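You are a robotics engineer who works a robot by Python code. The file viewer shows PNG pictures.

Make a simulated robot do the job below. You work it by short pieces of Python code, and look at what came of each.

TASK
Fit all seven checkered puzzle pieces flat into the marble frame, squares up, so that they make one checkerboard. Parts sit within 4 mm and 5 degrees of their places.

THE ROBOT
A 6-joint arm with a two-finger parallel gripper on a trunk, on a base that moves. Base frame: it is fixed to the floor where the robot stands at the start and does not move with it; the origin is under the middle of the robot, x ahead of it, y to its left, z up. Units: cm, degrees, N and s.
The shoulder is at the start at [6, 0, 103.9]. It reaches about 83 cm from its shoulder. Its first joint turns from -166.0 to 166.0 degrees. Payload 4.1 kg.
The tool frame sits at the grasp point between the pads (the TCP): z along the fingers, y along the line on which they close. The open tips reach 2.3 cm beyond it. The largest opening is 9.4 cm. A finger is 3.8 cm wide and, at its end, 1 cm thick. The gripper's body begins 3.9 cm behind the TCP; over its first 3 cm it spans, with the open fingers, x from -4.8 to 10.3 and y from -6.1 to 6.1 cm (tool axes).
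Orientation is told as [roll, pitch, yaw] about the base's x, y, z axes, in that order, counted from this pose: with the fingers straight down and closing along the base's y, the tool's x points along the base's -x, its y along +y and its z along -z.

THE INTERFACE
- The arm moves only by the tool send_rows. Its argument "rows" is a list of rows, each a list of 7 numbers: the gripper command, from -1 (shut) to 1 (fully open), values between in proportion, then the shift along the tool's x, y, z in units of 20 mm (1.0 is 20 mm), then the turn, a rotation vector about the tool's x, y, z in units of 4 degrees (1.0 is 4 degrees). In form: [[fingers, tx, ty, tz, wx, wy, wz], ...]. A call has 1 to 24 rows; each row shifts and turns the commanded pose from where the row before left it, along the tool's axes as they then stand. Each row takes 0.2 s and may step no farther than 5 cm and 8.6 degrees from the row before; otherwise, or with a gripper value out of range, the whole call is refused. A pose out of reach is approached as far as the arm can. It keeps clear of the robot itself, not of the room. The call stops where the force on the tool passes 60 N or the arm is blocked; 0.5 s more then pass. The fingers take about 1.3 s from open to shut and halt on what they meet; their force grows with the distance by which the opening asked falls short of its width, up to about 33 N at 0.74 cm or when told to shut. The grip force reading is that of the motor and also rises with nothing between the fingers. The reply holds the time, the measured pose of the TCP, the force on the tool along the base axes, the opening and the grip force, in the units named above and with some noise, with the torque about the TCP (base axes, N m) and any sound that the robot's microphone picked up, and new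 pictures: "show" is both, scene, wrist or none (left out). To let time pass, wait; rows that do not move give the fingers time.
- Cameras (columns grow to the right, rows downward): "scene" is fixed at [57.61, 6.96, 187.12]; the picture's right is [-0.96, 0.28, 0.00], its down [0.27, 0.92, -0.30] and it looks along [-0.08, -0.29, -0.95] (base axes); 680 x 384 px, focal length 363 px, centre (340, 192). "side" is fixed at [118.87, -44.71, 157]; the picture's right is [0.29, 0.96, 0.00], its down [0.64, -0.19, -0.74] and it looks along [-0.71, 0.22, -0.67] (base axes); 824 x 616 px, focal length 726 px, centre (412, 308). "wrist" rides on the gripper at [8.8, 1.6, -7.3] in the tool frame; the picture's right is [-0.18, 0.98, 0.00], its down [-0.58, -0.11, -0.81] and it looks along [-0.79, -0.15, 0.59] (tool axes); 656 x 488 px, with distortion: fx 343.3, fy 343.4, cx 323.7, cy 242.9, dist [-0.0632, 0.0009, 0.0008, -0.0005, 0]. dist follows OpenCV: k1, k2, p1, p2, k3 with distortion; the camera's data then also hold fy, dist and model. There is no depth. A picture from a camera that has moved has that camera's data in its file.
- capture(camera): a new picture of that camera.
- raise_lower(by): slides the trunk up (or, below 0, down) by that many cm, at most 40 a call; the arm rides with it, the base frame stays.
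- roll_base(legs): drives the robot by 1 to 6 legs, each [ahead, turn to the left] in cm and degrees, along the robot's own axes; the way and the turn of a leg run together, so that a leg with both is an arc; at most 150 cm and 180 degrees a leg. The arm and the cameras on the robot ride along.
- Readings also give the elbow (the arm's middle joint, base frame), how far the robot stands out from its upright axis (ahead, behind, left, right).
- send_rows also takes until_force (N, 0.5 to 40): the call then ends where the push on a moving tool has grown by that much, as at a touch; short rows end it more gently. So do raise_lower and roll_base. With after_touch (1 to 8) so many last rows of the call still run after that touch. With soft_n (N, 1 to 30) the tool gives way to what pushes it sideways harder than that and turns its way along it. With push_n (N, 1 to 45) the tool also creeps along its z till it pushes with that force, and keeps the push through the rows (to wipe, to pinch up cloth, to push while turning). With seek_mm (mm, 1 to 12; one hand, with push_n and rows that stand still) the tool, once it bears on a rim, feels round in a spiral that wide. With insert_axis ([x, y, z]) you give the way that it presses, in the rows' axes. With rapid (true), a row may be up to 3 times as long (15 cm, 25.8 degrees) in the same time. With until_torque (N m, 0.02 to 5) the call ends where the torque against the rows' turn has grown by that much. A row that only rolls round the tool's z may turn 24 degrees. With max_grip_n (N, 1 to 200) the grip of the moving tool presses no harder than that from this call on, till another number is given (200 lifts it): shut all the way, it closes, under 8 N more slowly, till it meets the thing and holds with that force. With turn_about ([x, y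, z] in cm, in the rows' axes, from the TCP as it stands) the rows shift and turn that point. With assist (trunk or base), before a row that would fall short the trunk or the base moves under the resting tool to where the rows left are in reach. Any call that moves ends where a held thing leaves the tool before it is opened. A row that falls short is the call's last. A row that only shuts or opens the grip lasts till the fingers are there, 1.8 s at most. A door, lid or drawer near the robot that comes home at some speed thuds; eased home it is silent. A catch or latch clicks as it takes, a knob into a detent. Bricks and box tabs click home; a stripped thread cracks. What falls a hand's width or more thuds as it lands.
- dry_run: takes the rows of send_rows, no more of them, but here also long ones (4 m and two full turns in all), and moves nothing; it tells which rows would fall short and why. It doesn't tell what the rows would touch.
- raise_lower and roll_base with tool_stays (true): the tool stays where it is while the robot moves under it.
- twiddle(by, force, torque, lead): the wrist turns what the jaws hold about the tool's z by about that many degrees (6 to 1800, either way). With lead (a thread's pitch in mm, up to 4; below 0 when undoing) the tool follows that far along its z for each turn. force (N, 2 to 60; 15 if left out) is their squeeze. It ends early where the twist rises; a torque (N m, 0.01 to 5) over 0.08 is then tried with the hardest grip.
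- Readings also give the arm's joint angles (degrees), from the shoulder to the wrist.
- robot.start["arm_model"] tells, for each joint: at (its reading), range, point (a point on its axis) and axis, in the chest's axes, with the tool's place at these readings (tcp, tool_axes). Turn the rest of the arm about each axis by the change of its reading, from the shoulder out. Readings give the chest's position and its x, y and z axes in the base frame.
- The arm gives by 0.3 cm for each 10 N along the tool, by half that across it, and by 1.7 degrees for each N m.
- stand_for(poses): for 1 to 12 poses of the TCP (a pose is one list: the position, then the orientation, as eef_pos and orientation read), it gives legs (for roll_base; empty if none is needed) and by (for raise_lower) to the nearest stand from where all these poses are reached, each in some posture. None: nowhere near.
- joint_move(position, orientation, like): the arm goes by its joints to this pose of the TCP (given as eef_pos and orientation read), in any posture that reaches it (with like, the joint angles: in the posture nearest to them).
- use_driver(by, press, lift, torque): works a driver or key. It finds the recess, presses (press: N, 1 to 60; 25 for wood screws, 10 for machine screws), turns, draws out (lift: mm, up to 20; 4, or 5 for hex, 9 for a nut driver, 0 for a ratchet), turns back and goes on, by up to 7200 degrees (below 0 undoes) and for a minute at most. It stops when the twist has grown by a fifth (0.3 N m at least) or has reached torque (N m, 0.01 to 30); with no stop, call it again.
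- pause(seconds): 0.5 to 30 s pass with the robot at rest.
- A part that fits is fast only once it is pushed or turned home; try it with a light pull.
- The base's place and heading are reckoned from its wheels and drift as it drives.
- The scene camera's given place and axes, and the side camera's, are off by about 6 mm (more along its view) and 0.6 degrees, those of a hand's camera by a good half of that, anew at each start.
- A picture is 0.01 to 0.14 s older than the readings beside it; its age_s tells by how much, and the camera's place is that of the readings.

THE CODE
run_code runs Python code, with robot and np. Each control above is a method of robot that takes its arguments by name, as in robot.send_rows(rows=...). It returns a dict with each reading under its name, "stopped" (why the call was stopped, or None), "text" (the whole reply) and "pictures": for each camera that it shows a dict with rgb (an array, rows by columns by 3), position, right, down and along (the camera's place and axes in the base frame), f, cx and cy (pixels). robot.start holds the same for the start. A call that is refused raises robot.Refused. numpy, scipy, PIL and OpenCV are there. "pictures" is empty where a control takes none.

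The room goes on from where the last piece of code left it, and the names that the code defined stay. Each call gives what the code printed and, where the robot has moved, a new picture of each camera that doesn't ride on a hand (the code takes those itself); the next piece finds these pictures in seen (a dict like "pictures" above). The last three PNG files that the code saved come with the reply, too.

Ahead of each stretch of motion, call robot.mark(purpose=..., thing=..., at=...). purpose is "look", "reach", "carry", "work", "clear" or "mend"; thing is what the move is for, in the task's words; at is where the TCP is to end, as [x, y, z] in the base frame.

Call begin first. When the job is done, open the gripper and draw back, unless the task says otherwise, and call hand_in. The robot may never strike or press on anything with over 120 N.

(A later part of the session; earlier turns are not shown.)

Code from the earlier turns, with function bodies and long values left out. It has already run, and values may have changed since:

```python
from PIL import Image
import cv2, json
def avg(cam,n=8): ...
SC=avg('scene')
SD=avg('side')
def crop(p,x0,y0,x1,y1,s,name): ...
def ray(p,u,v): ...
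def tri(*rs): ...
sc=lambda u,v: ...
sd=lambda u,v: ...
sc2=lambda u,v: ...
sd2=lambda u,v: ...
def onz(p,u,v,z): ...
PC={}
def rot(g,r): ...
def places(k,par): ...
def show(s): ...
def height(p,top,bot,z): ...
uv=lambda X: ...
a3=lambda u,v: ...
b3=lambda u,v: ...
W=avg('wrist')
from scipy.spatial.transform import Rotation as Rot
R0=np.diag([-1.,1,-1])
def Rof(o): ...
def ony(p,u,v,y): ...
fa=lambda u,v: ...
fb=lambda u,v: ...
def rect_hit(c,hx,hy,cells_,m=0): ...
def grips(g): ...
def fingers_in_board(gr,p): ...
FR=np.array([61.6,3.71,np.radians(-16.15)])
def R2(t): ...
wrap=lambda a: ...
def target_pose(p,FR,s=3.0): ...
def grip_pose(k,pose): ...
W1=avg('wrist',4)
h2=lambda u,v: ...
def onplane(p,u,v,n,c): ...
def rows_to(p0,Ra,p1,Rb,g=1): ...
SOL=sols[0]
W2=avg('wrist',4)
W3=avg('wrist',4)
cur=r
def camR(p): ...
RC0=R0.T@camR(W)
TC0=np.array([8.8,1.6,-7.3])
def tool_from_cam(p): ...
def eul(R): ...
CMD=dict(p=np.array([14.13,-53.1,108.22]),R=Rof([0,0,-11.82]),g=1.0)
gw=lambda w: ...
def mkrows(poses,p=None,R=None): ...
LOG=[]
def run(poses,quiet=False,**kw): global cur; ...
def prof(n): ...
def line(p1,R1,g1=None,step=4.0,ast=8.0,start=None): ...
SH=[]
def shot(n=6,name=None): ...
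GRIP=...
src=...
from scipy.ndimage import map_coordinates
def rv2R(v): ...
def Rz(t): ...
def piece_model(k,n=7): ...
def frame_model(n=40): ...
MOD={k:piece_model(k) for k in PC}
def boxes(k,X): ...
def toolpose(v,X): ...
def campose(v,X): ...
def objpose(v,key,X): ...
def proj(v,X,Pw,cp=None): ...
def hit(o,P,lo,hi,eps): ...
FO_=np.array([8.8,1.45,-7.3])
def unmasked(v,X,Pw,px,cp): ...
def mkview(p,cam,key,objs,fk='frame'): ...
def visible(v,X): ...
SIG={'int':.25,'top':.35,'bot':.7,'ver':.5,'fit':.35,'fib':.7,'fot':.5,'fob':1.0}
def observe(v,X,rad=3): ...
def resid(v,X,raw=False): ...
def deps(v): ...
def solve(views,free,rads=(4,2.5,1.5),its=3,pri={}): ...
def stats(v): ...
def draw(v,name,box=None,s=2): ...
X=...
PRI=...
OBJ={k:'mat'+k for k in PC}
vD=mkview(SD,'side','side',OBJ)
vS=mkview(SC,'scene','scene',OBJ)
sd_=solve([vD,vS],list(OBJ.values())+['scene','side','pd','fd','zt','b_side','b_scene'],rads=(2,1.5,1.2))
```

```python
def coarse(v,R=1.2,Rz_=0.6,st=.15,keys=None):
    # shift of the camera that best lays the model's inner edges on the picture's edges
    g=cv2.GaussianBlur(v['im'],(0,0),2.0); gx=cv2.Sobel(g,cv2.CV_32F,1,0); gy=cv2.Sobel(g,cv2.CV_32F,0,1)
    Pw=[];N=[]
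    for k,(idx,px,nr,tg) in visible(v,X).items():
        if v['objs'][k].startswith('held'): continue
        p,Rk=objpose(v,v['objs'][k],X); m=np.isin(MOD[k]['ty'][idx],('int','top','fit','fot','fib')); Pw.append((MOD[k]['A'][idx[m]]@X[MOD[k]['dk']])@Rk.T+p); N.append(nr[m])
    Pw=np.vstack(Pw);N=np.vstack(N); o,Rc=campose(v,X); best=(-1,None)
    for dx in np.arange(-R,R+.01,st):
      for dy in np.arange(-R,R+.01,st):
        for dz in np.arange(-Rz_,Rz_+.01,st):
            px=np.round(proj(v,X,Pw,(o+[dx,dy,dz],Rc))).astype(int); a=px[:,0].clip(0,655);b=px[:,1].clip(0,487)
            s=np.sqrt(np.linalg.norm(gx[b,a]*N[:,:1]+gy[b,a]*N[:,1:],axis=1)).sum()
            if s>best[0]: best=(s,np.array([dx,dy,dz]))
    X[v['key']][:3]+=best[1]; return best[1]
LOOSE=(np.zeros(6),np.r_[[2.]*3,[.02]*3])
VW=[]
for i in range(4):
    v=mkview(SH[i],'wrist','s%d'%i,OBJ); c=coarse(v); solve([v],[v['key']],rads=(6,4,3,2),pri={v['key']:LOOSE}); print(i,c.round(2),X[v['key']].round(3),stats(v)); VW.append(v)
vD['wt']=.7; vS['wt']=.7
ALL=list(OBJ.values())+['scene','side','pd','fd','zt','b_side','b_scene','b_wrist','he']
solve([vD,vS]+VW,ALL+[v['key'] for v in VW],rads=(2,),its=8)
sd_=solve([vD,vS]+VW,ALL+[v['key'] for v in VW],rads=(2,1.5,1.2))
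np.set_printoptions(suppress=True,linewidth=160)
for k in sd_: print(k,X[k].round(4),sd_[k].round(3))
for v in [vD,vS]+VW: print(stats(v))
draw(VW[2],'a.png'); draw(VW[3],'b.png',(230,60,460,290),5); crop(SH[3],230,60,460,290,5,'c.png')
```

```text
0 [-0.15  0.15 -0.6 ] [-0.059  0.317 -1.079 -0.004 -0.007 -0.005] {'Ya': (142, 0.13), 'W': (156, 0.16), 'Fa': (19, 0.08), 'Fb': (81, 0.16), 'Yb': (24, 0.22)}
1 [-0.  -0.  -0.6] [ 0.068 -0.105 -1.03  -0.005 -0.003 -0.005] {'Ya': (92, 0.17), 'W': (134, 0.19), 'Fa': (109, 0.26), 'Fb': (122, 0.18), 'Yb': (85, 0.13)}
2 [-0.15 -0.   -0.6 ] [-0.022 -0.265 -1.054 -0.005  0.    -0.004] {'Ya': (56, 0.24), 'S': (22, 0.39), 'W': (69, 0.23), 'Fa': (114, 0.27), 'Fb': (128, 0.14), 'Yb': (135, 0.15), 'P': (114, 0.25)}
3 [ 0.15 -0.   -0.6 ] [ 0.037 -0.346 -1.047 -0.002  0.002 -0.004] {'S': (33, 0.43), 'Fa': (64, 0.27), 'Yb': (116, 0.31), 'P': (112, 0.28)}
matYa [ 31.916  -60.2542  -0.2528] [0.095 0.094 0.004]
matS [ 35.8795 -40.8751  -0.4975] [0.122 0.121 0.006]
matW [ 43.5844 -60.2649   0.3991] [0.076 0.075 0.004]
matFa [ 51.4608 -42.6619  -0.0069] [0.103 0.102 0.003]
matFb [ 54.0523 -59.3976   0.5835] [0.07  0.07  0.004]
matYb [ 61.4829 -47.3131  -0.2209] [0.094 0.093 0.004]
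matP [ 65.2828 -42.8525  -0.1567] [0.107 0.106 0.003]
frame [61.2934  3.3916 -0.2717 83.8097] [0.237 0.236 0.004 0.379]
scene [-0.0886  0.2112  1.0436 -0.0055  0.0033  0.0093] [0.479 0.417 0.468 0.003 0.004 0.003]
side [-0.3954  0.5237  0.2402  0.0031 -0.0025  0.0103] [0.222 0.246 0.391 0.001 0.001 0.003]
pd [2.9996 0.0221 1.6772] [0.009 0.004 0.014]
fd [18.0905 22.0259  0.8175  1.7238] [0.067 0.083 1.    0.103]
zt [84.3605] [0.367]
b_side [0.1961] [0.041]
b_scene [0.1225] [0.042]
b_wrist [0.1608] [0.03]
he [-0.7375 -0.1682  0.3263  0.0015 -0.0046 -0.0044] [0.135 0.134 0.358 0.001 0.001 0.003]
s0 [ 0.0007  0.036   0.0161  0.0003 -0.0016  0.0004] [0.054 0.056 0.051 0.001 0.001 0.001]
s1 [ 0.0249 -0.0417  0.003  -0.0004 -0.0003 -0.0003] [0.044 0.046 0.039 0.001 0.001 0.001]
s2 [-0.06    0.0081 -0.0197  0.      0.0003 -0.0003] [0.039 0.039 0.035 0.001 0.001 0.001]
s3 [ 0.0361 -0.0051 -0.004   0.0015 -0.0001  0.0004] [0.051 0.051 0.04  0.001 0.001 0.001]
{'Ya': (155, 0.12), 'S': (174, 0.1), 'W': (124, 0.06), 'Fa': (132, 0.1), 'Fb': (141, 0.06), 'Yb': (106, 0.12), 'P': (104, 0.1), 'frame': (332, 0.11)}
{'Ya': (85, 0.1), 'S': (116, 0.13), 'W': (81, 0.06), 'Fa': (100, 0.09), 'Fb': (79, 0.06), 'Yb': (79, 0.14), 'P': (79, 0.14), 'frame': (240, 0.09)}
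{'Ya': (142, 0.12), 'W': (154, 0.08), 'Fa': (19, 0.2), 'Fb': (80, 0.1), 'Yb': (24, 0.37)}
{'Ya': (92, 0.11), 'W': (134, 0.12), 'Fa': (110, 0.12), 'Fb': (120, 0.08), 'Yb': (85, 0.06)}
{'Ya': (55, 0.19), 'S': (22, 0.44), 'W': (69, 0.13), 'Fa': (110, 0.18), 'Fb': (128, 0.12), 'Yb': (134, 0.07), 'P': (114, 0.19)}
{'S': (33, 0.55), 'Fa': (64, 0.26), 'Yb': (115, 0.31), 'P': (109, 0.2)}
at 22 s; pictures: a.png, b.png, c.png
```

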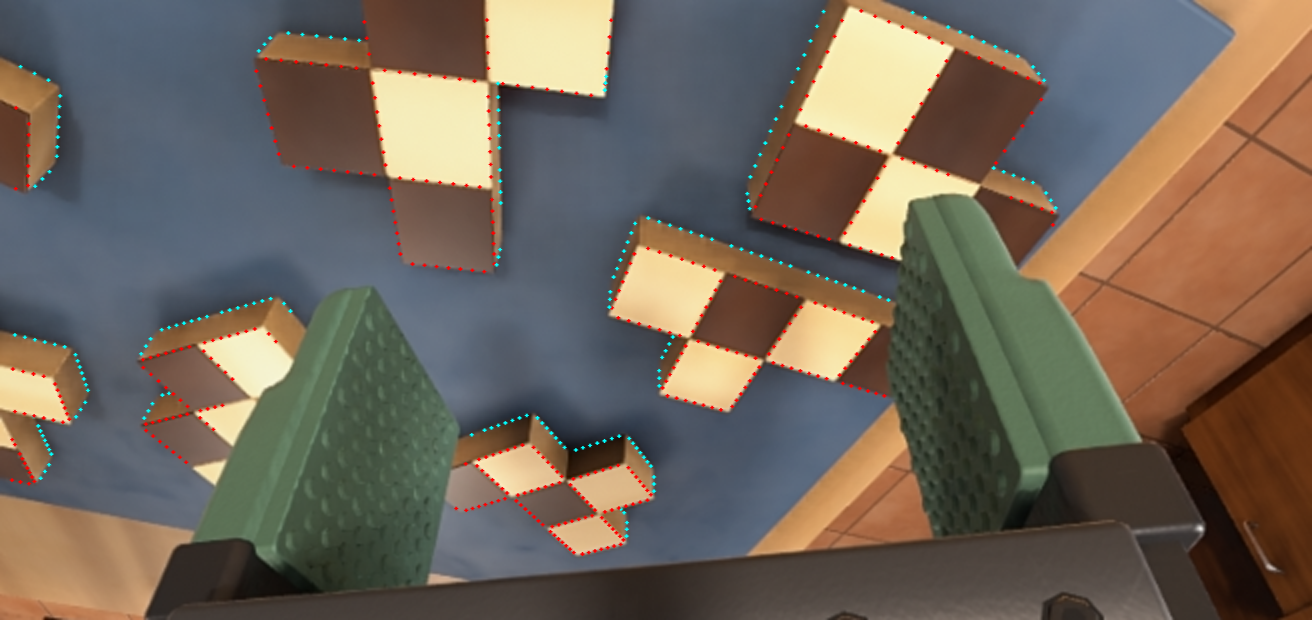

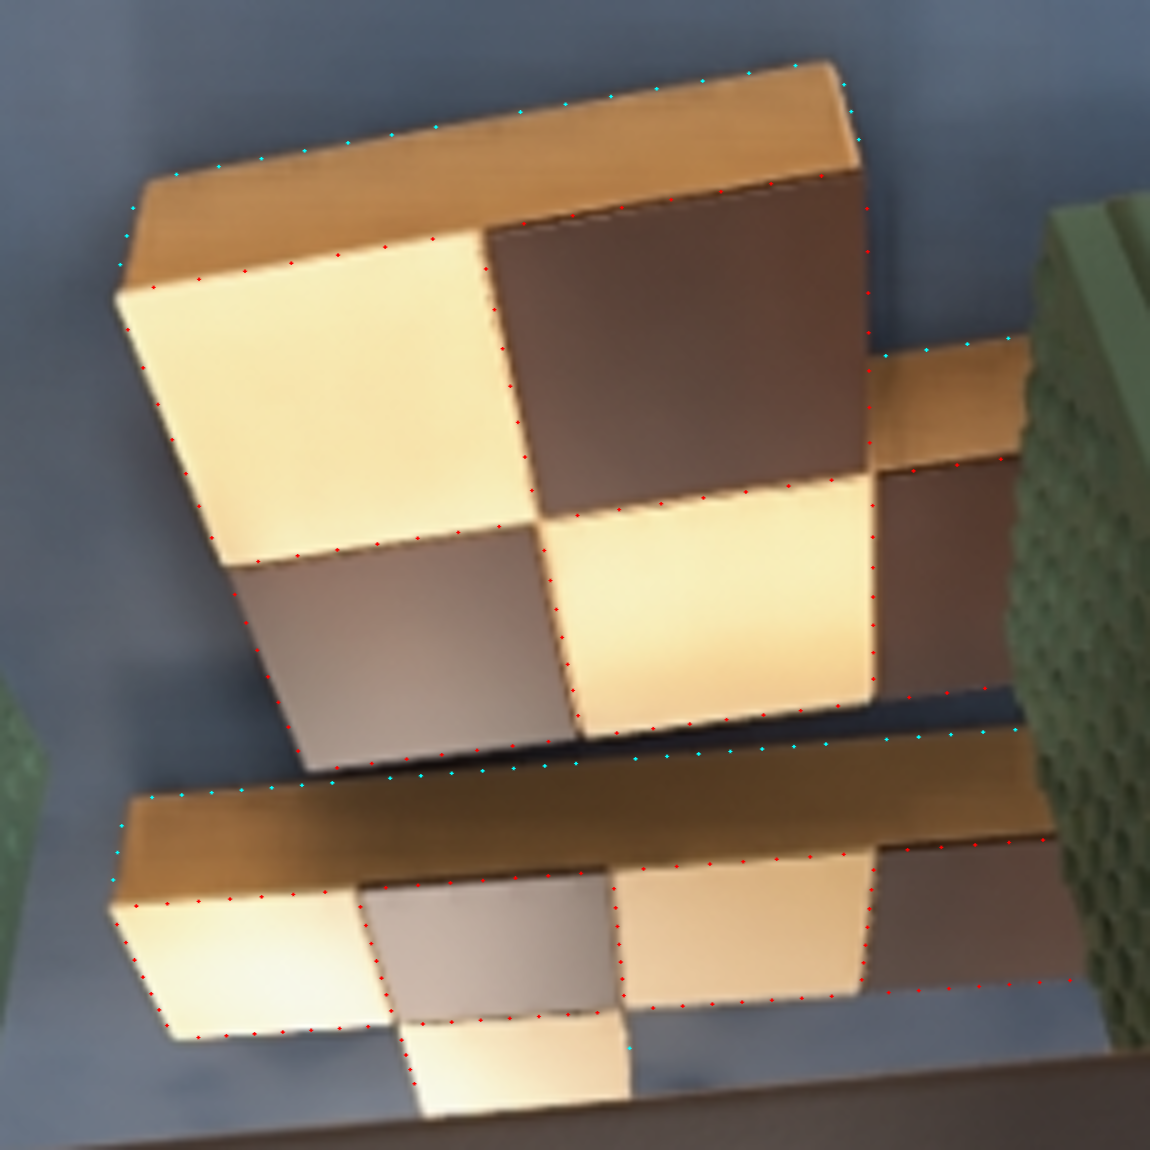

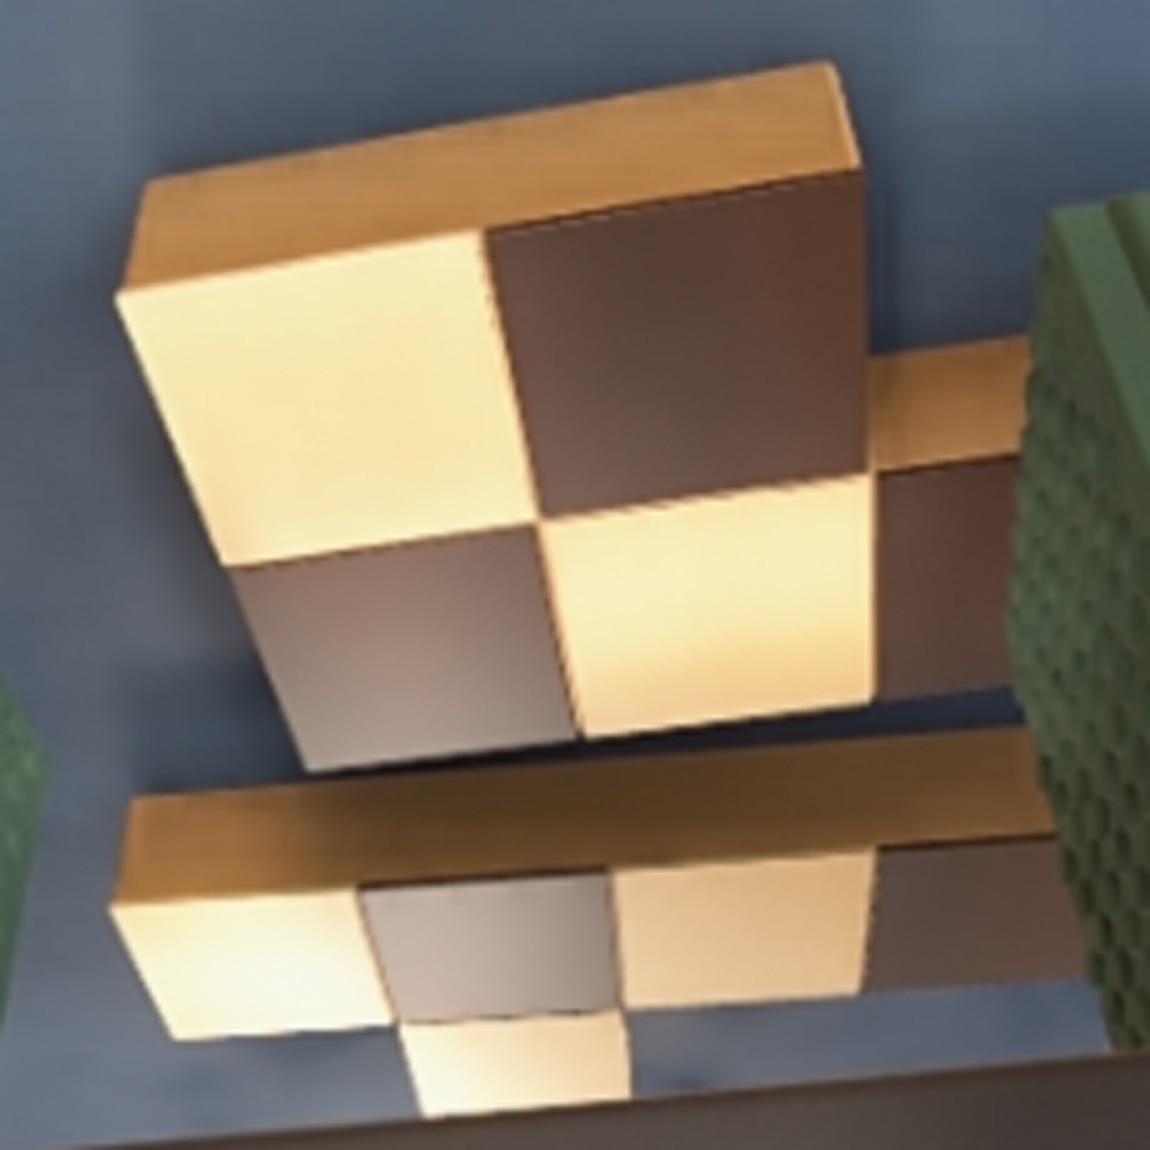

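```python
import copy
Xs=copy.deepcopy(X)
PRI['pd']=(np.array([3.0,.03,1.7]),np.array([.002,.1,.3]))
sd_=solve([vD,vS]+VW,ALL+['K']+[v['key'] for v in VW],rads=(1.5,1.2))
for k in ('K','he','pd','zt'): print(k,X[k].round(4),sd_[k].round(3))
for v in VW: print(stats(v))
def toolcam():
    C=dict(W); C['position']=TC0+X['he'][:3]; R=rv2R(X['he'][3:])@RC0; C['right'],C['down'],C['along']=R.T
    C['f']=W['f']+X['K'][0];C['fy']=W['fy']+X['K'][0];C['cx']=W['cx']+X['K'][1];C['cy']=W['cy']+X['K'][2]; return C
C=toolcam()
for a in [(242,110),(207,300),(180,470),(152,625)]: print(ony(C,*fa(*a),4.72).round(2))
for a in [(570,122),(680,288),(740,385),(838,545)]: print(ony(C,*fb(*a),-4.72).round(2))
for a in [(880,207),(862,372)]: print(ony(C,*h2(*a),3.8).round(2))
for a in [(396,284),(479,428)]: print(ony(C,*h2(*a),-3.8).round(2))
crop(seen['side'],260,420,380,550,8,'a.png'); crop(SH[2],200,190,340,290,8,'b.png'); crop(SH[3],40,120,190,270,7,'c.png')
```

```text
K [-0.3522  0.1384 -0.2796] [0.632 0.533 0.804]
he [-0.7572 -0.182   0.3339  0.0012 -0.0038 -0.0047] [0.093 0.133 0.357 0.001 0.002 0.003]
pd [3.0001 0.0222 1.678 ] [0.002 0.004 0.013]
zt [84.3674] [0.358]
{'Ya': (142, 0.12), 'W': (154, 0.08), 'Fa': (19, 0.2), 'Fb': (80, 0.1), 'Yb': (24, 0.36)}
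{'Ya': (92, 0.1), 'W': (134, 0.12), 'Fa': (109, 0.12), 'Fb': (121, 0.08), 'Yb': (85, 0.06)}
{'Ya': (55, 0.21), 'S': (22, 0.46), 'W': (69, 0.13), 'Fa': (110, 0.17), 'Fb': (128, 0.12), 'Yb': (134, 0.07), 'P': (114, 0.19)}
{'S': (33, 0.56), 'Fa': (64, 0.25), 'Yb': (115, 0.3), 'P': (109, 0.2)}
[1.83 4.72 2.37]
[0.64 4.72 2.45]
[-0.55  4.72  2.44]
[-1.86  4.72  2.47]
[ 1.91 -4.72  2.23]
[ 0.63 -4.72  2.27]
[-0.18 -4.72  2.25]
[-1.7  -4.72  2.19]
[1.88 3.8  2.24]
[-1.79  3.8   2.46]
[ 1.99 -3.8   2.07]
[-1.63 -3.8   2.08]
at 22 s; pictures: a.png, b.png, c.png
```

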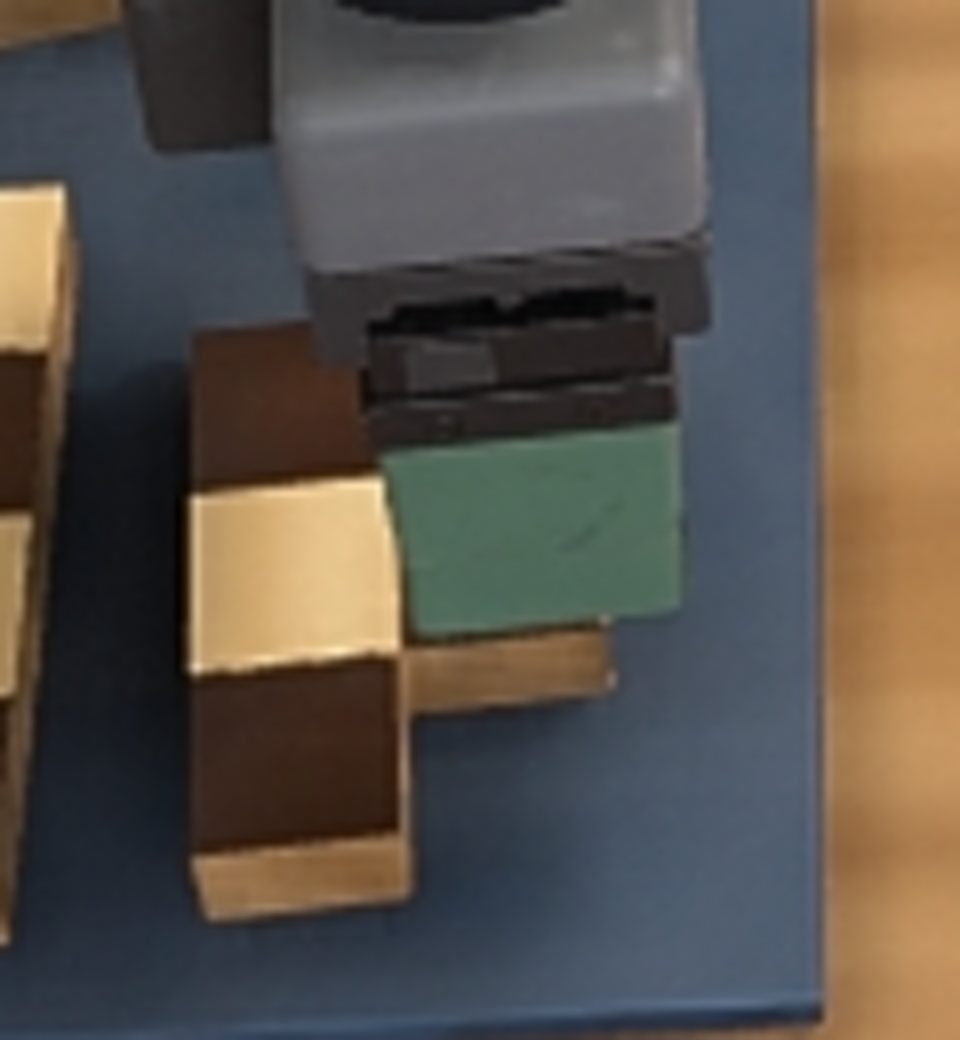

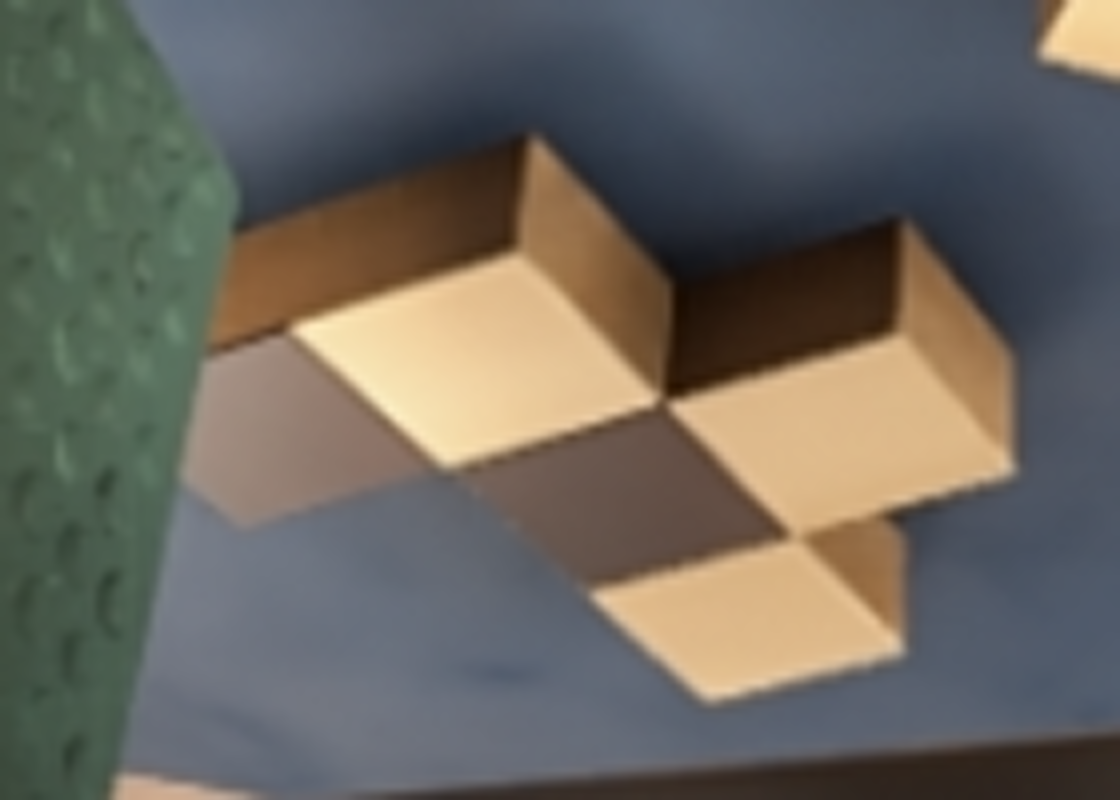

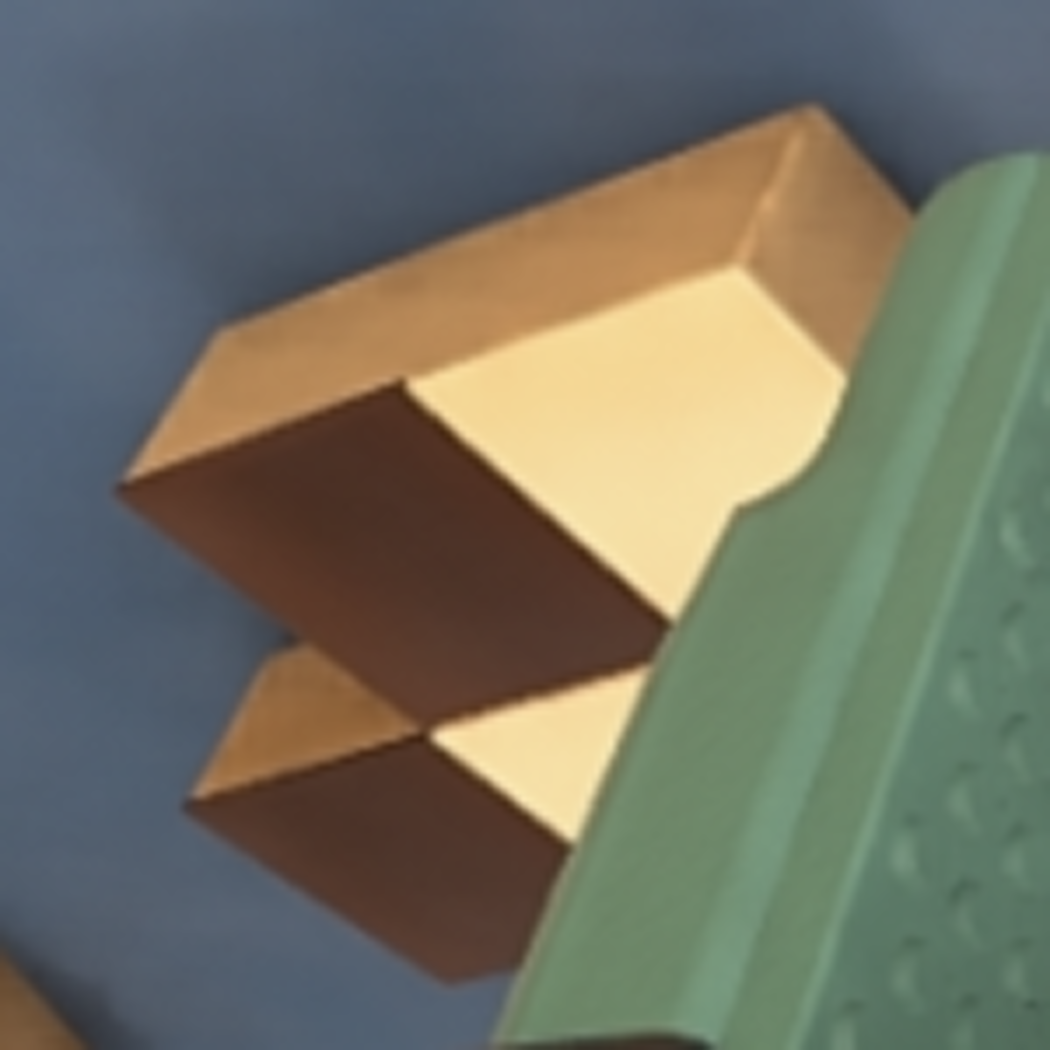

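```python
X['K'][:]=0
PRI['he']=(np.array([-.8,-.14,.33,0,0,0]),np.r_[.06,.03,.005,[np.radians(.4)]*3])
sd_=solve([vD,vS]+VW,ALL+[v['key'] for v in VW],rads=(1.5,1.2))
for k in ('he','zt','matP','frame'): print(k,X[k].round(4),sd_[k].round(3))
def grasp_target(k,yaw_like,depth=.65):
    xy,yw=grip_pose(k,X['mat'+k]); yw=yw+180*round((yaw_like-yw)/180); return np.r_[xy,X['zt'][0]-depth+2.3],yw
tp,tR=toolpose(VW[-1],X); print('actual',tp.round(2),eul(tR).round(2))
p,yw=grasp_target('P',-99); print(p,yw)
OFF=CMD['p']-tp; print(OFF)
run(line(p+OFF,yw,step=1.5)); shot(name='a.png')
v=mkview(SH[-1],'wrist','s4',OBJ); solve([v],['s4'],rads=(6,3,1.5),pri={'s4':LOOSE}); VW.append(v); tp,tR=toolpose(v,X); print(stats(v),tp.round(2),eul(tR).round(2))
```

```text
he [-0.7867 -0.1403  0.33    0.0016 -0.0045 -0.0036] [0.048 0.029 0.005 0.001 0.001 0.002]
zt [84.362] [0.041]
matP [ 65.3127 -42.891   -0.1575] [0.044 0.056 0.002]
frame [61.3603  3.3492 -0.2725 83.8075] [0.12  0.1   0.003 0.121]
actual [ 67.25 -39.27  89.43] [ -0.15   0.07 -99.37]
[ 67.42157771 -39.17582461  86.01198838] -99.02409826143503
[-0.04523305 -0.02503605  0.06878045]
cmd [ 67.38 -39.2   86.08] [  0.     0.   -99.02] | eef [67.63, -39.17, 86.14] [-0.1, 0.0, -99.3] F [-0.1, -0.1, -0.2] M [0.01, -0.01, 0.02] w 7.6 0.0 q [9.8, 66.6, 0.0, 45.3, 0.0, 68.2, 77.7] chest [3.54, -14.96, 103.78]
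    ["joints allow a turn about the tool's z of: [90.0, -250.0]"]
shot 4 cam-tool [ 67.63 -39.26  86.03] [ -0.12  -0.01 -99.25]
{'S': (5, 0.34), 'Fa': (55, 0.44), 'Yb': (7, 0.77), 'P': (109, 0.29)} [ 67.64 -39.26  86.04] [ -0.14   0.39 -99.39]
at 24 s; pictures: scene, side, a.png
```

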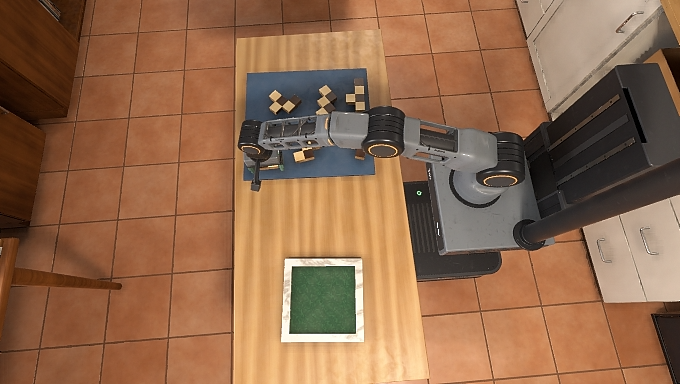

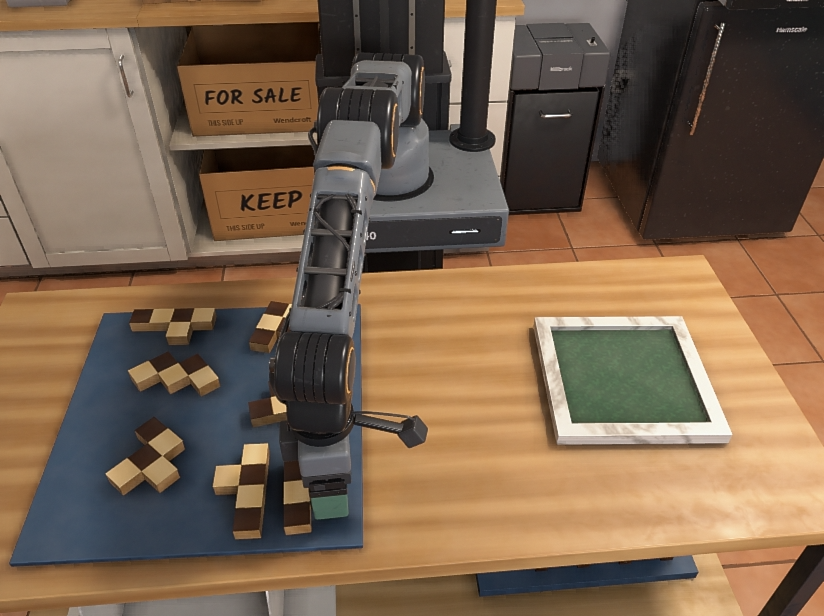

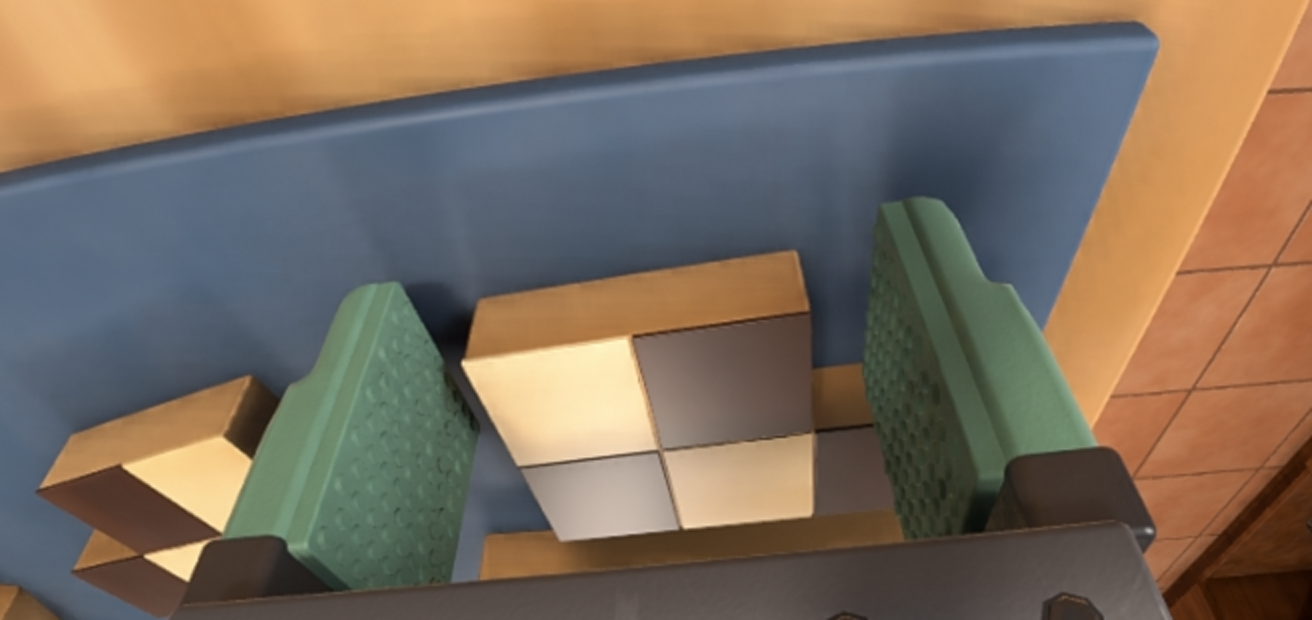

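```python
run([(CMD['p'],CMD['R'],-1)],max_grip_n=22); shot(name='a.png')
def held_init(k,v):
    p,R=toolpose(v,X); R=R@R0; q,Q=objpose(v,'mat'+k,X); t=R.T@(q-p); M=R.T@Q; th=np.arctan2(M[1,0],M[0,0]); th2=np.round(th/(np.pi/2))*np.pi/2
    c=np.array(GRIP[k][2]); gx=(t[:2]+R2(th)@c)[0]; o=np.array([gx,0])-R2(th2)@c
    return np.array([o[0],o[1],th2,t[2],0,0])
def fmt(q): return '[x %.3f y %.3f th %.2f z %.3f rx %.2f ry %.2f]'%(q[0],q[1],np.degrees(q[2]),q[3],np.degrees(q[4]),np.degrees(q[5]))
X['heldP0']=held_init('P',VW[-1]); print(fmt(X['heldP0']))
v=mkview(SH[-1],'wrist','s5',dict(OBJ,P='heldP0')); sd_=solve([v],['s5','heldP0'],rads=(6,4,2,1.5),pri={'heldP0':(X['heldP0'].copy(),np.array([.3,.3,.03,.3,.03,.03]))})
print(fmt(X['heldP0']),fmt(sd_['heldP0']),stats(v)); draw(v,'b.png')
```

```text
cmd [ 67.38 -39.2   86.08] [  0.     0.   -99.02] | eef [67.7, -39.13, 86.12] [-0.1, -0.2, -99.0] F [0.3, 0.3, -0.3] M [-0.02, -0.02, -0.01] w 5.93 19.3 q [9.8, 66.6, 0.0, 45.1, -0.1, 68.4, 77.4] chest [3.53, -14.96, 103.78]
    ['mean force: [0.08, -0.22, 0.07]', "joints allow a turn about the tool's z of: [90.0, -250.0]"]
shot 5 cam-tool [ 67.63 -39.32  86.04] [ -0.26  -0.09 -98.99]
[x 3.964 y -1.500 th 90.00 z -1.656 rx 0.00 ry 0.00]
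[x 4.006 y -1.545 th 90.12 z -1.759 rx 0.40 ry -0.72] [x 0.028 y 0.006 th 0.17 z 0.021 rx 0.23 ry 0.21] {'S': (5, 0.33), 'Fa': (72, 0.18), 'Yb': (4, 0.17), 'P': (85, 0.12)}
at 25 s; pictures: scene, side, a.png, b.png
```

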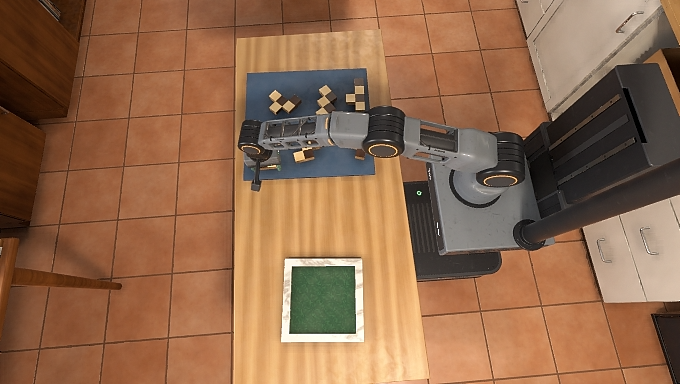

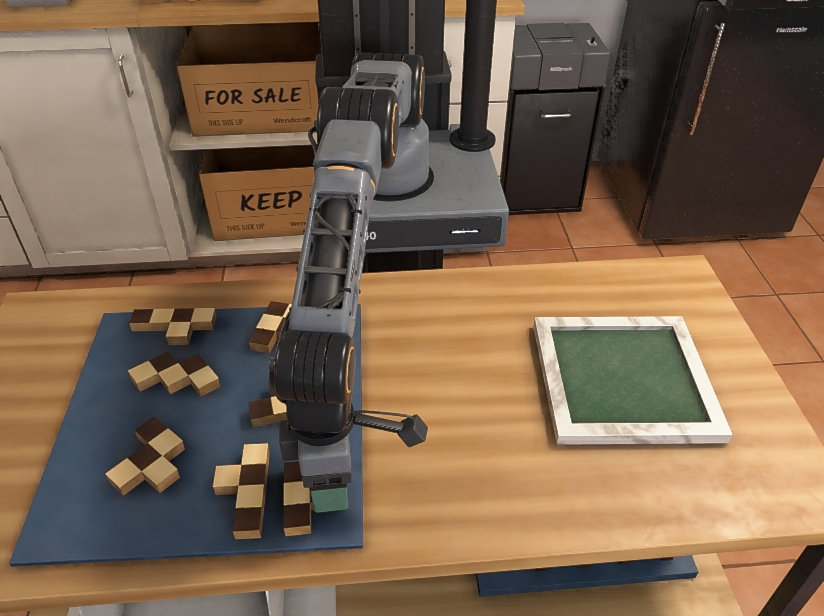

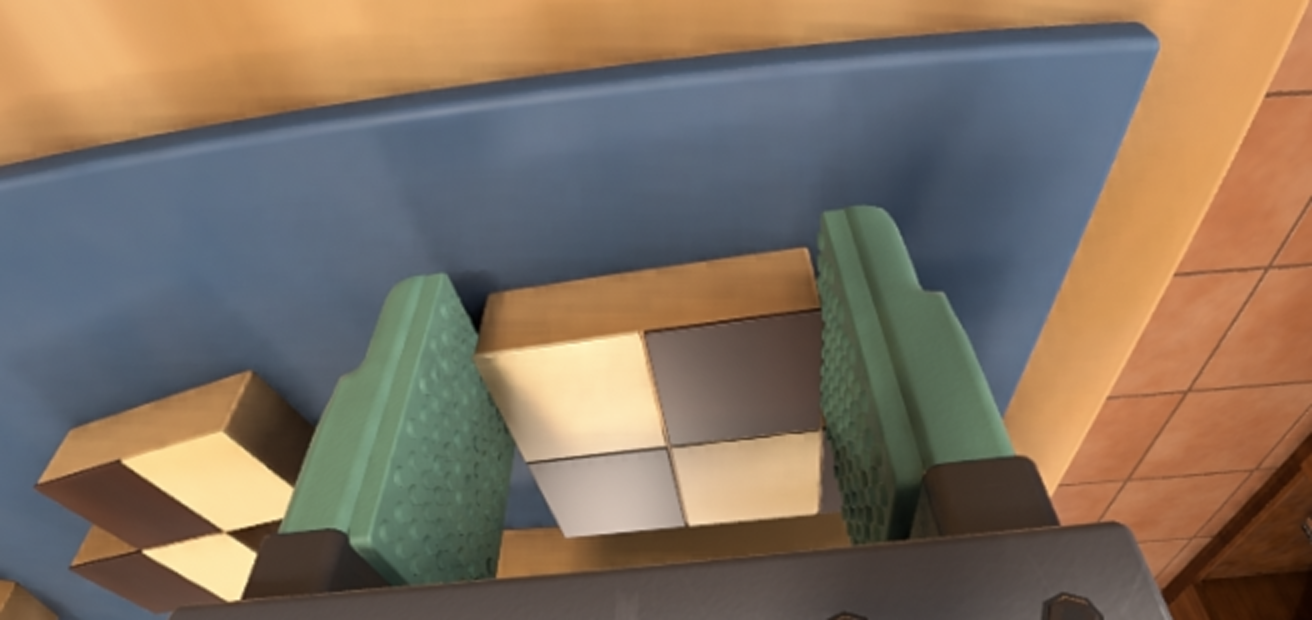

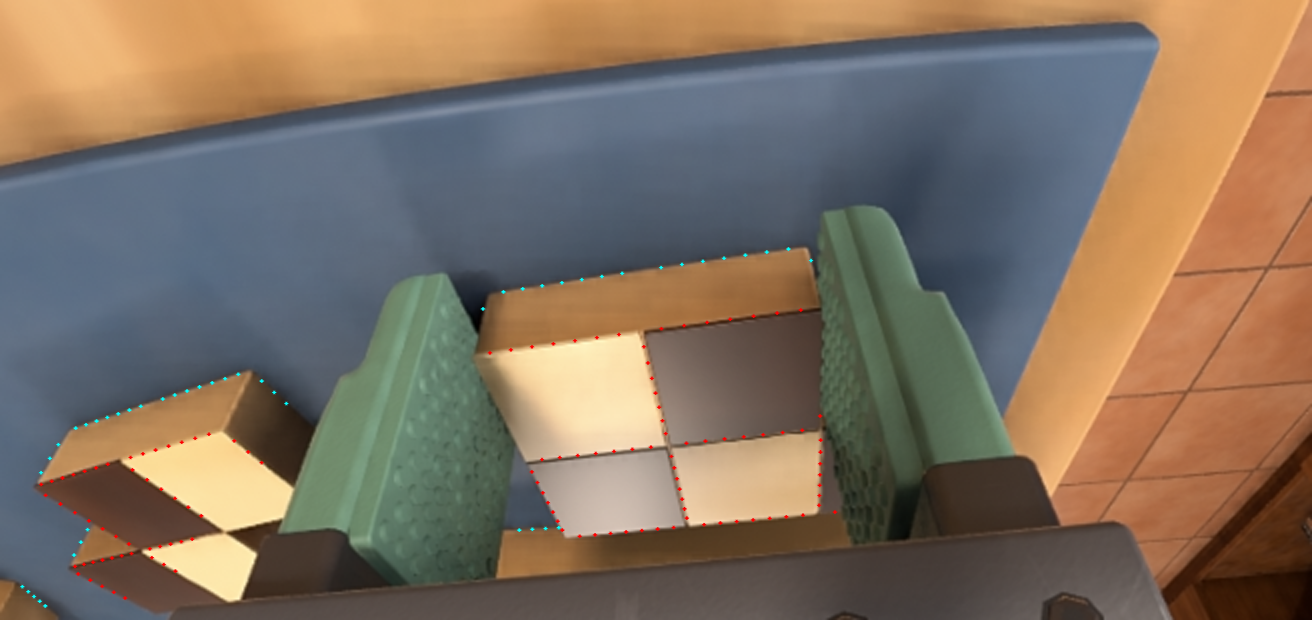

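```python
from scipy.interpolate import PchipInterpolator
def arc(p1,yaw1,zc,g1=None,up=3.0,dyaw=None,step=4.4,ast=8.3,down=0.0):
    # flowing path: rise first, cruise at zc, sink to p1 ; yaw turns on the way
    p0=CMD['p'].copy(); e0=eul(CMD['R']); g0=CMD['g']; g1=g0 if g1 is None else g1; p1=np.array(p1,float)
    e1=np.array([0,0,yaw1],float) if np.isscalar(yaw1) else np.array(yaw1,float)
    dy=wrap(e1[2]-e0[2]) if dyaw is None else dyaw; out=[]
    if up>0:
        out=[(p0+[0,0,up*f],CMD['R'],g0) for f in (.15,.5,1.)]; p0=out[-1][0]
    for n in range(2,80):
        s=prof(n); zz=PchipInterpolator([0,.3,.7,1],[p0[2],zc,zc,p1[2]])(s) if zc else p0[2]+(p1[2]-p0[2])*s
        P=np.c_[p0[:2]+np.outer(s,p1[:2]-p0[:2]),zz]
        if np.linalg.norm(np.diff(np.vstack([p0,P]),axis=0),axis=1).max()<=step and np.diff(np.r_[0,s]).max()*abs(dy)<=ast: break
    return out+[(q,Rof([e0[0]+(e1[0]-e0[0])*t,e0[1]+(e1[1]-e0[1])*t,e0[2]+dy*t]),g0+(g1-g0)*min(1,t*1.3)) for q,t in zip(P,s)]
def nominal(k):
    r,i,j=SOL[k][:3]; return np.array([3*(i-2.5),3*(j-2.5),r*np.pi/2,0,0,0])
def place_pose(k,held,q=None,fk='frame'):
    q=nominal(k) if q is None else q; f=X[fk]; R=Rz(f[2]); p=f[[0,1,3]]+R@np.array([q[0],q[1],q[3]+X['pd'][2]-X['fd'][2]]); Rp=R@rv2R([q[4],q[5],0])@Rz(q[2])
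    Rh=Rp@(rv2R([held[4],held[5],0])@Rz(held[2])).T; return p-Rh@held[[0,1,3]],Rh@R0
pp,Rp=place_pose('P',held_init('P',VW[-1])); print(pp,eul(Rp))
robot.mark(purpose='carry',thing='P-shaped checkered puzzle piece',at=pp.round(1).tolist())
path=arc([63.5,-5,95],38,None,dyaw=137); print(len(path)); print(robot.dry_run(rows=mkrows(path))['text'])
run(path); shot(name='a.png')
run(line(pp+[0,0,3.2],eul(Rp)[2],step=3.5)); shot(name='b.png');
```

```text
[68.09062002  5.13993357 86.32258042] [ 0.          0.         74.38690952]
22
every row is in reach
STOPPED stopped in row 22: the held thing left the tool; the commanded pose is now the measured one
cmd [63.68 -4.76 94.9 ] [ 0.1  0.  38. ] | eef [63.68, -4.76, 94.9] [0.1, 0.0, 38.0] F [-0.2, -0.3, 0.9] M [0.03, -0.01, -0.03] w 4.17 0.1 q [-23.6, 42.4, 0.0, 74.2, 0.1, 63.4, -26.3] chest [3.52, -14.95, 103.78]
    ["joints allow a turn about the tool's z of: [190.0, -140.0]", 'stopped in row 22: the held thing left the tool; the commanded pose is now the measured one']
shot 6 cam-tool [63.53 -4.58 94.94] [-0.06 -0.   38.11]
cmd [68.09  5.14 89.52] [ 0.    0.   74.39] | eef [68.02, 4.93, 89.57] [0.2, 0.3, 74.5] F [-0.9, -0.4, -0.2] M [0.01, 0.02, -0.04] w 0.02 9.8 q [-31.6, 62.8, 0.0, 46.3, -0.2, 71.2, -54.7] chest [3.53, -14.95, 103.78]
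    ["joints allow a turn about the tool's z of: [220.0, -110.0]"]
shot 7 cam-tool [67.77  5.13 89.52] [-0.01  0.31 74.68]
at 33 s; pictures: scene, side, a.png, b.png
```

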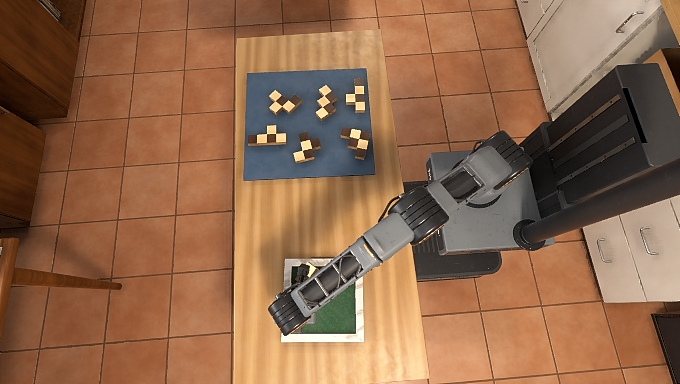

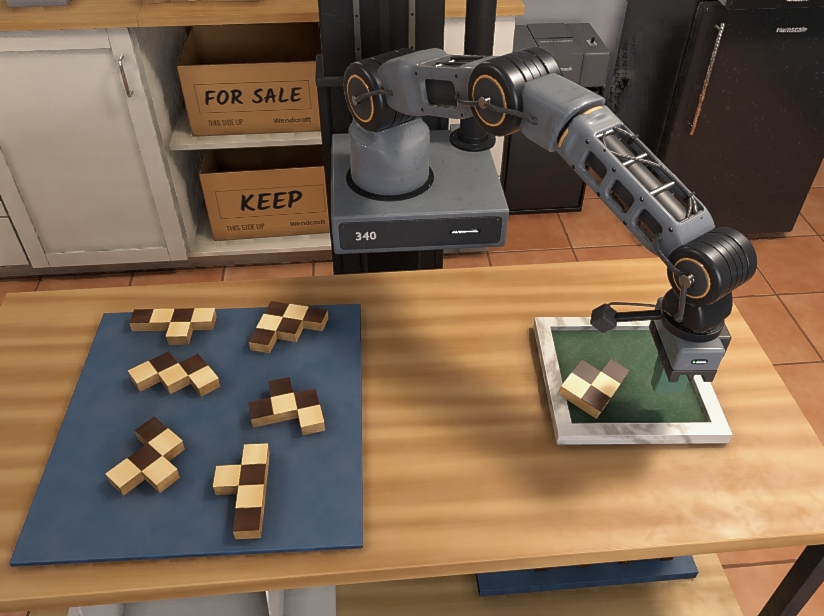

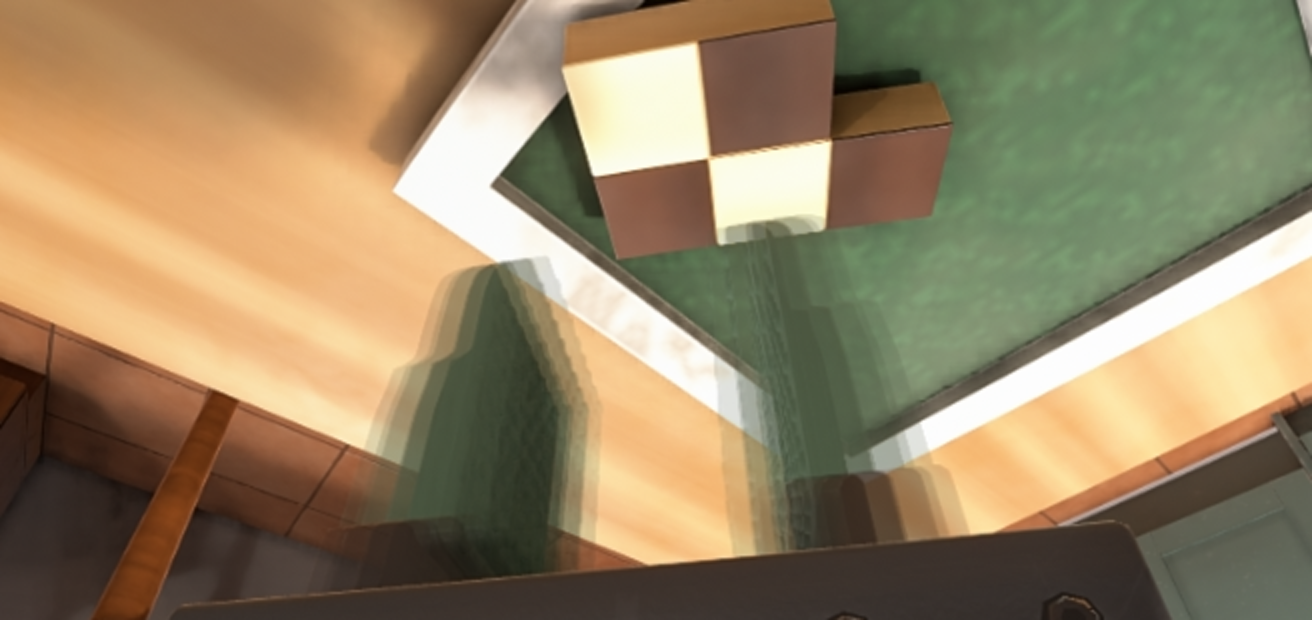

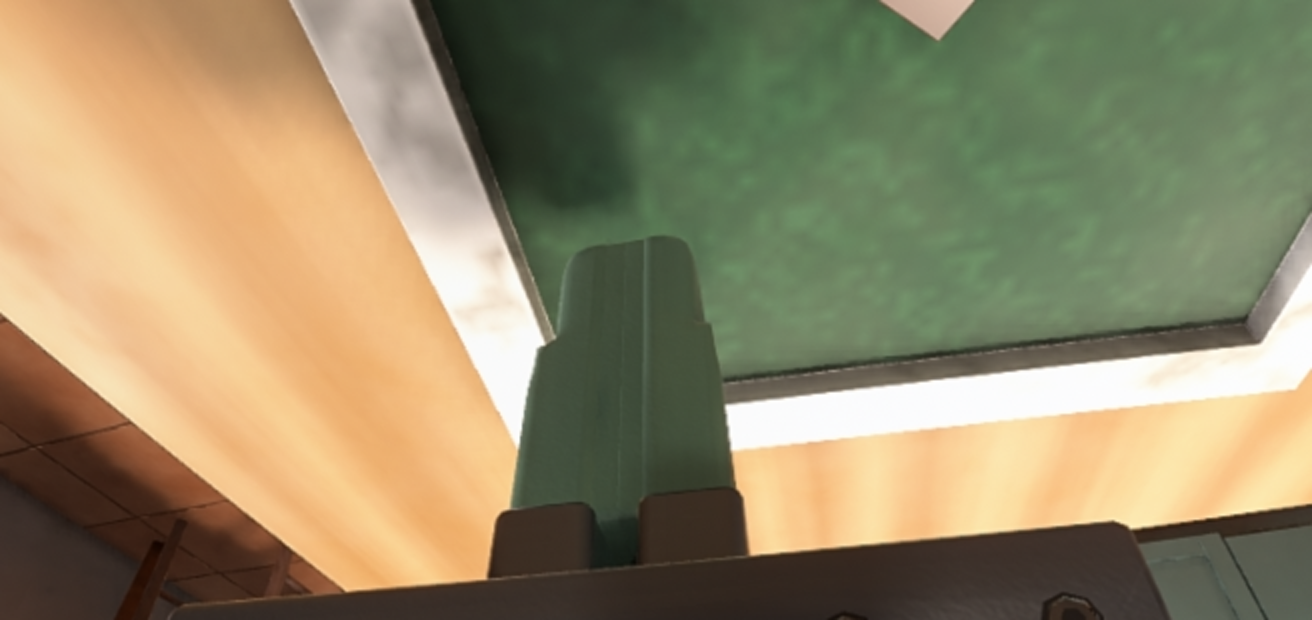

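```python
_run=run
def run(poses,allow=False,**kw):
    r=_run(poses,**kw)
    if r['stopped'] and not allow: raise RuntimeError(r['stopped'])
    return r
D2=avg('side',6); crop(D2,525,305,745,455,5,'c.png')
v7=mkview(SH[7],'wrist','s7',{'frame':'frame'}); print(coarse(v7,.9,.45)); solve([v7],['s7'],rads=(5,3,2),pri={'s7':(np.zeros(6),np.r_[[2.]*3,[.002]*3])}); print(X['s7'],stats(v7))
v6=mkview(SH[6],'wrist','s6',{'frame':'frame'}); v6['mask']=lambda px:~(((px[:,0]>170)&(px[:,0]<305)&(px[:,1]>124))|((px[:,0]>355)&(px[:,0]<425+(px[:,1]-105)*.45)&(px[:,1]>103)))
# PnP for the fallen piece
obj=np.array([[-1.5,4.5,0],[1.5,4.5,0],[4.5,4.5,0],[-1.5,1.5,0],[1.5,1.5,0],[4.5,1.5,0],[7.5,1.5,0],[7.5,-1.5,0],[-1.5,-1.5,0]])
ipt=np.array([h2(*a) for a in [(562,66),(698,41),(835,21),(594,178),(709,158),(832,139),(953,123),(931,215),(617,260)]])
K=np.array([[W['f'],0,W['cx']],[0,W['fy'],W['cy']],[0,0,1]])
_,rv,tv=cv2.solvePnP(obj,ipt,K,W['dist']); o,Rc=campose(v6,X); pw=o+Rc@tv[:,0]; Rw=Rc@rv2R(rv)
def to_in(pw,Rw,fk='frame'):
    f=X[fk]; R=Rz(f[2]); t=R.T@(pw-f[[0,1,3]]); M=R.T@Rw; n=M[:,2]; ax=np.cross([0,0,1],n); s_=np.linalg.norm(ax); rv=ax*np.arcsin(s_)/max(s_,1e-9); M=rv2R(rv).T@M
    return np.array([t[0],t[1],np.arctan2(M[1,0],M[0,0]),t[2]-X['pd'][2]+X['fd'][2],rv[0],rv[1]])
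X['inP0']=to_in(pw,Rw); print(fmt(X['inP0'])); v6['objs']['P']='inP0'
solve([v6],['s6','inP0'],rads=(8,5,3,2))
vD2=mkview(D2,'side','side',{'frame':'frame','P':'inP0'}); vD2['mask']=lambda px:~((px[:,0]>585)&(px[:,1]<345)|(px[:,0]>645)&(px[:,1]<395))
observe(vD2,X,2); print('frame moved?',stats(vD2))
sd_=solve([vD,vS,vD2,v6,v7]+VW,ALL+[v['key'] for v in VW]+['s6','s7','inP0'],rads=(3,2,1.5,1.2),its=4)
for k in ('he','zt','pd','fd','frame','s6','s7'): print(k,X[k].round(4),sd_[k].round(3))
print(fmt(X['inP0']),stats(v6),stats(v7),stats(vD2))
draw(v6,'a.png');draw(v7,'b.png')
```

```text
[ 0.   -0.3   0.15]
[ 0.0602811  -0.20327479  0.04172539  0.00002372  0.00009822  0.00053996] {'frame': (138, 0.15)}
[x 5.903 y -5.160 th 143.05 z 0.230 rx -7.84 ry 5.70]
frame moved? {'frame': (239, 0.11), 'P': (105, 0.25)}
he [-0.7229 -0.1421  0.33    0.0014 -0.0038 -0.0042] [0.03  0.024 0.005 0.001 0.001 0.001]
zt [84.3466] [0.033]
pd [3.0004 0.0193 1.6727] [0.002 0.003 0.011]
fd [18.0861 22.0542  0.8381  1.734 ] [0.027 0.033 0.017 0.059]
frame [61.3108  3.4801 -0.2717 83.7874] [0.043 0.047 0.002 0.047]
s6 [-0.0458 -0.043  -0.0281  0.0001  0.0006 -0.0001] [0.042 0.039 0.041 0.001 0.002 0.001]
s7 [ 0.0284 -0.0072  0.0358  0.0001 -0.0004  0.0002] [0.045 0.046 0.042 0.002 0.001 0.001]
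[x 5.844 y -5.477 th 142.98 z 0.396 rx -8.18 ry 5.47] {'frame': (137, 0.15), 'P': (106, 0.28)} {'frame': (138, 0.09)} {'frame': (250, 0.11), 'P': (103, 0.14)}
at 33 s; pictures: c.png, a.png, b.png
```

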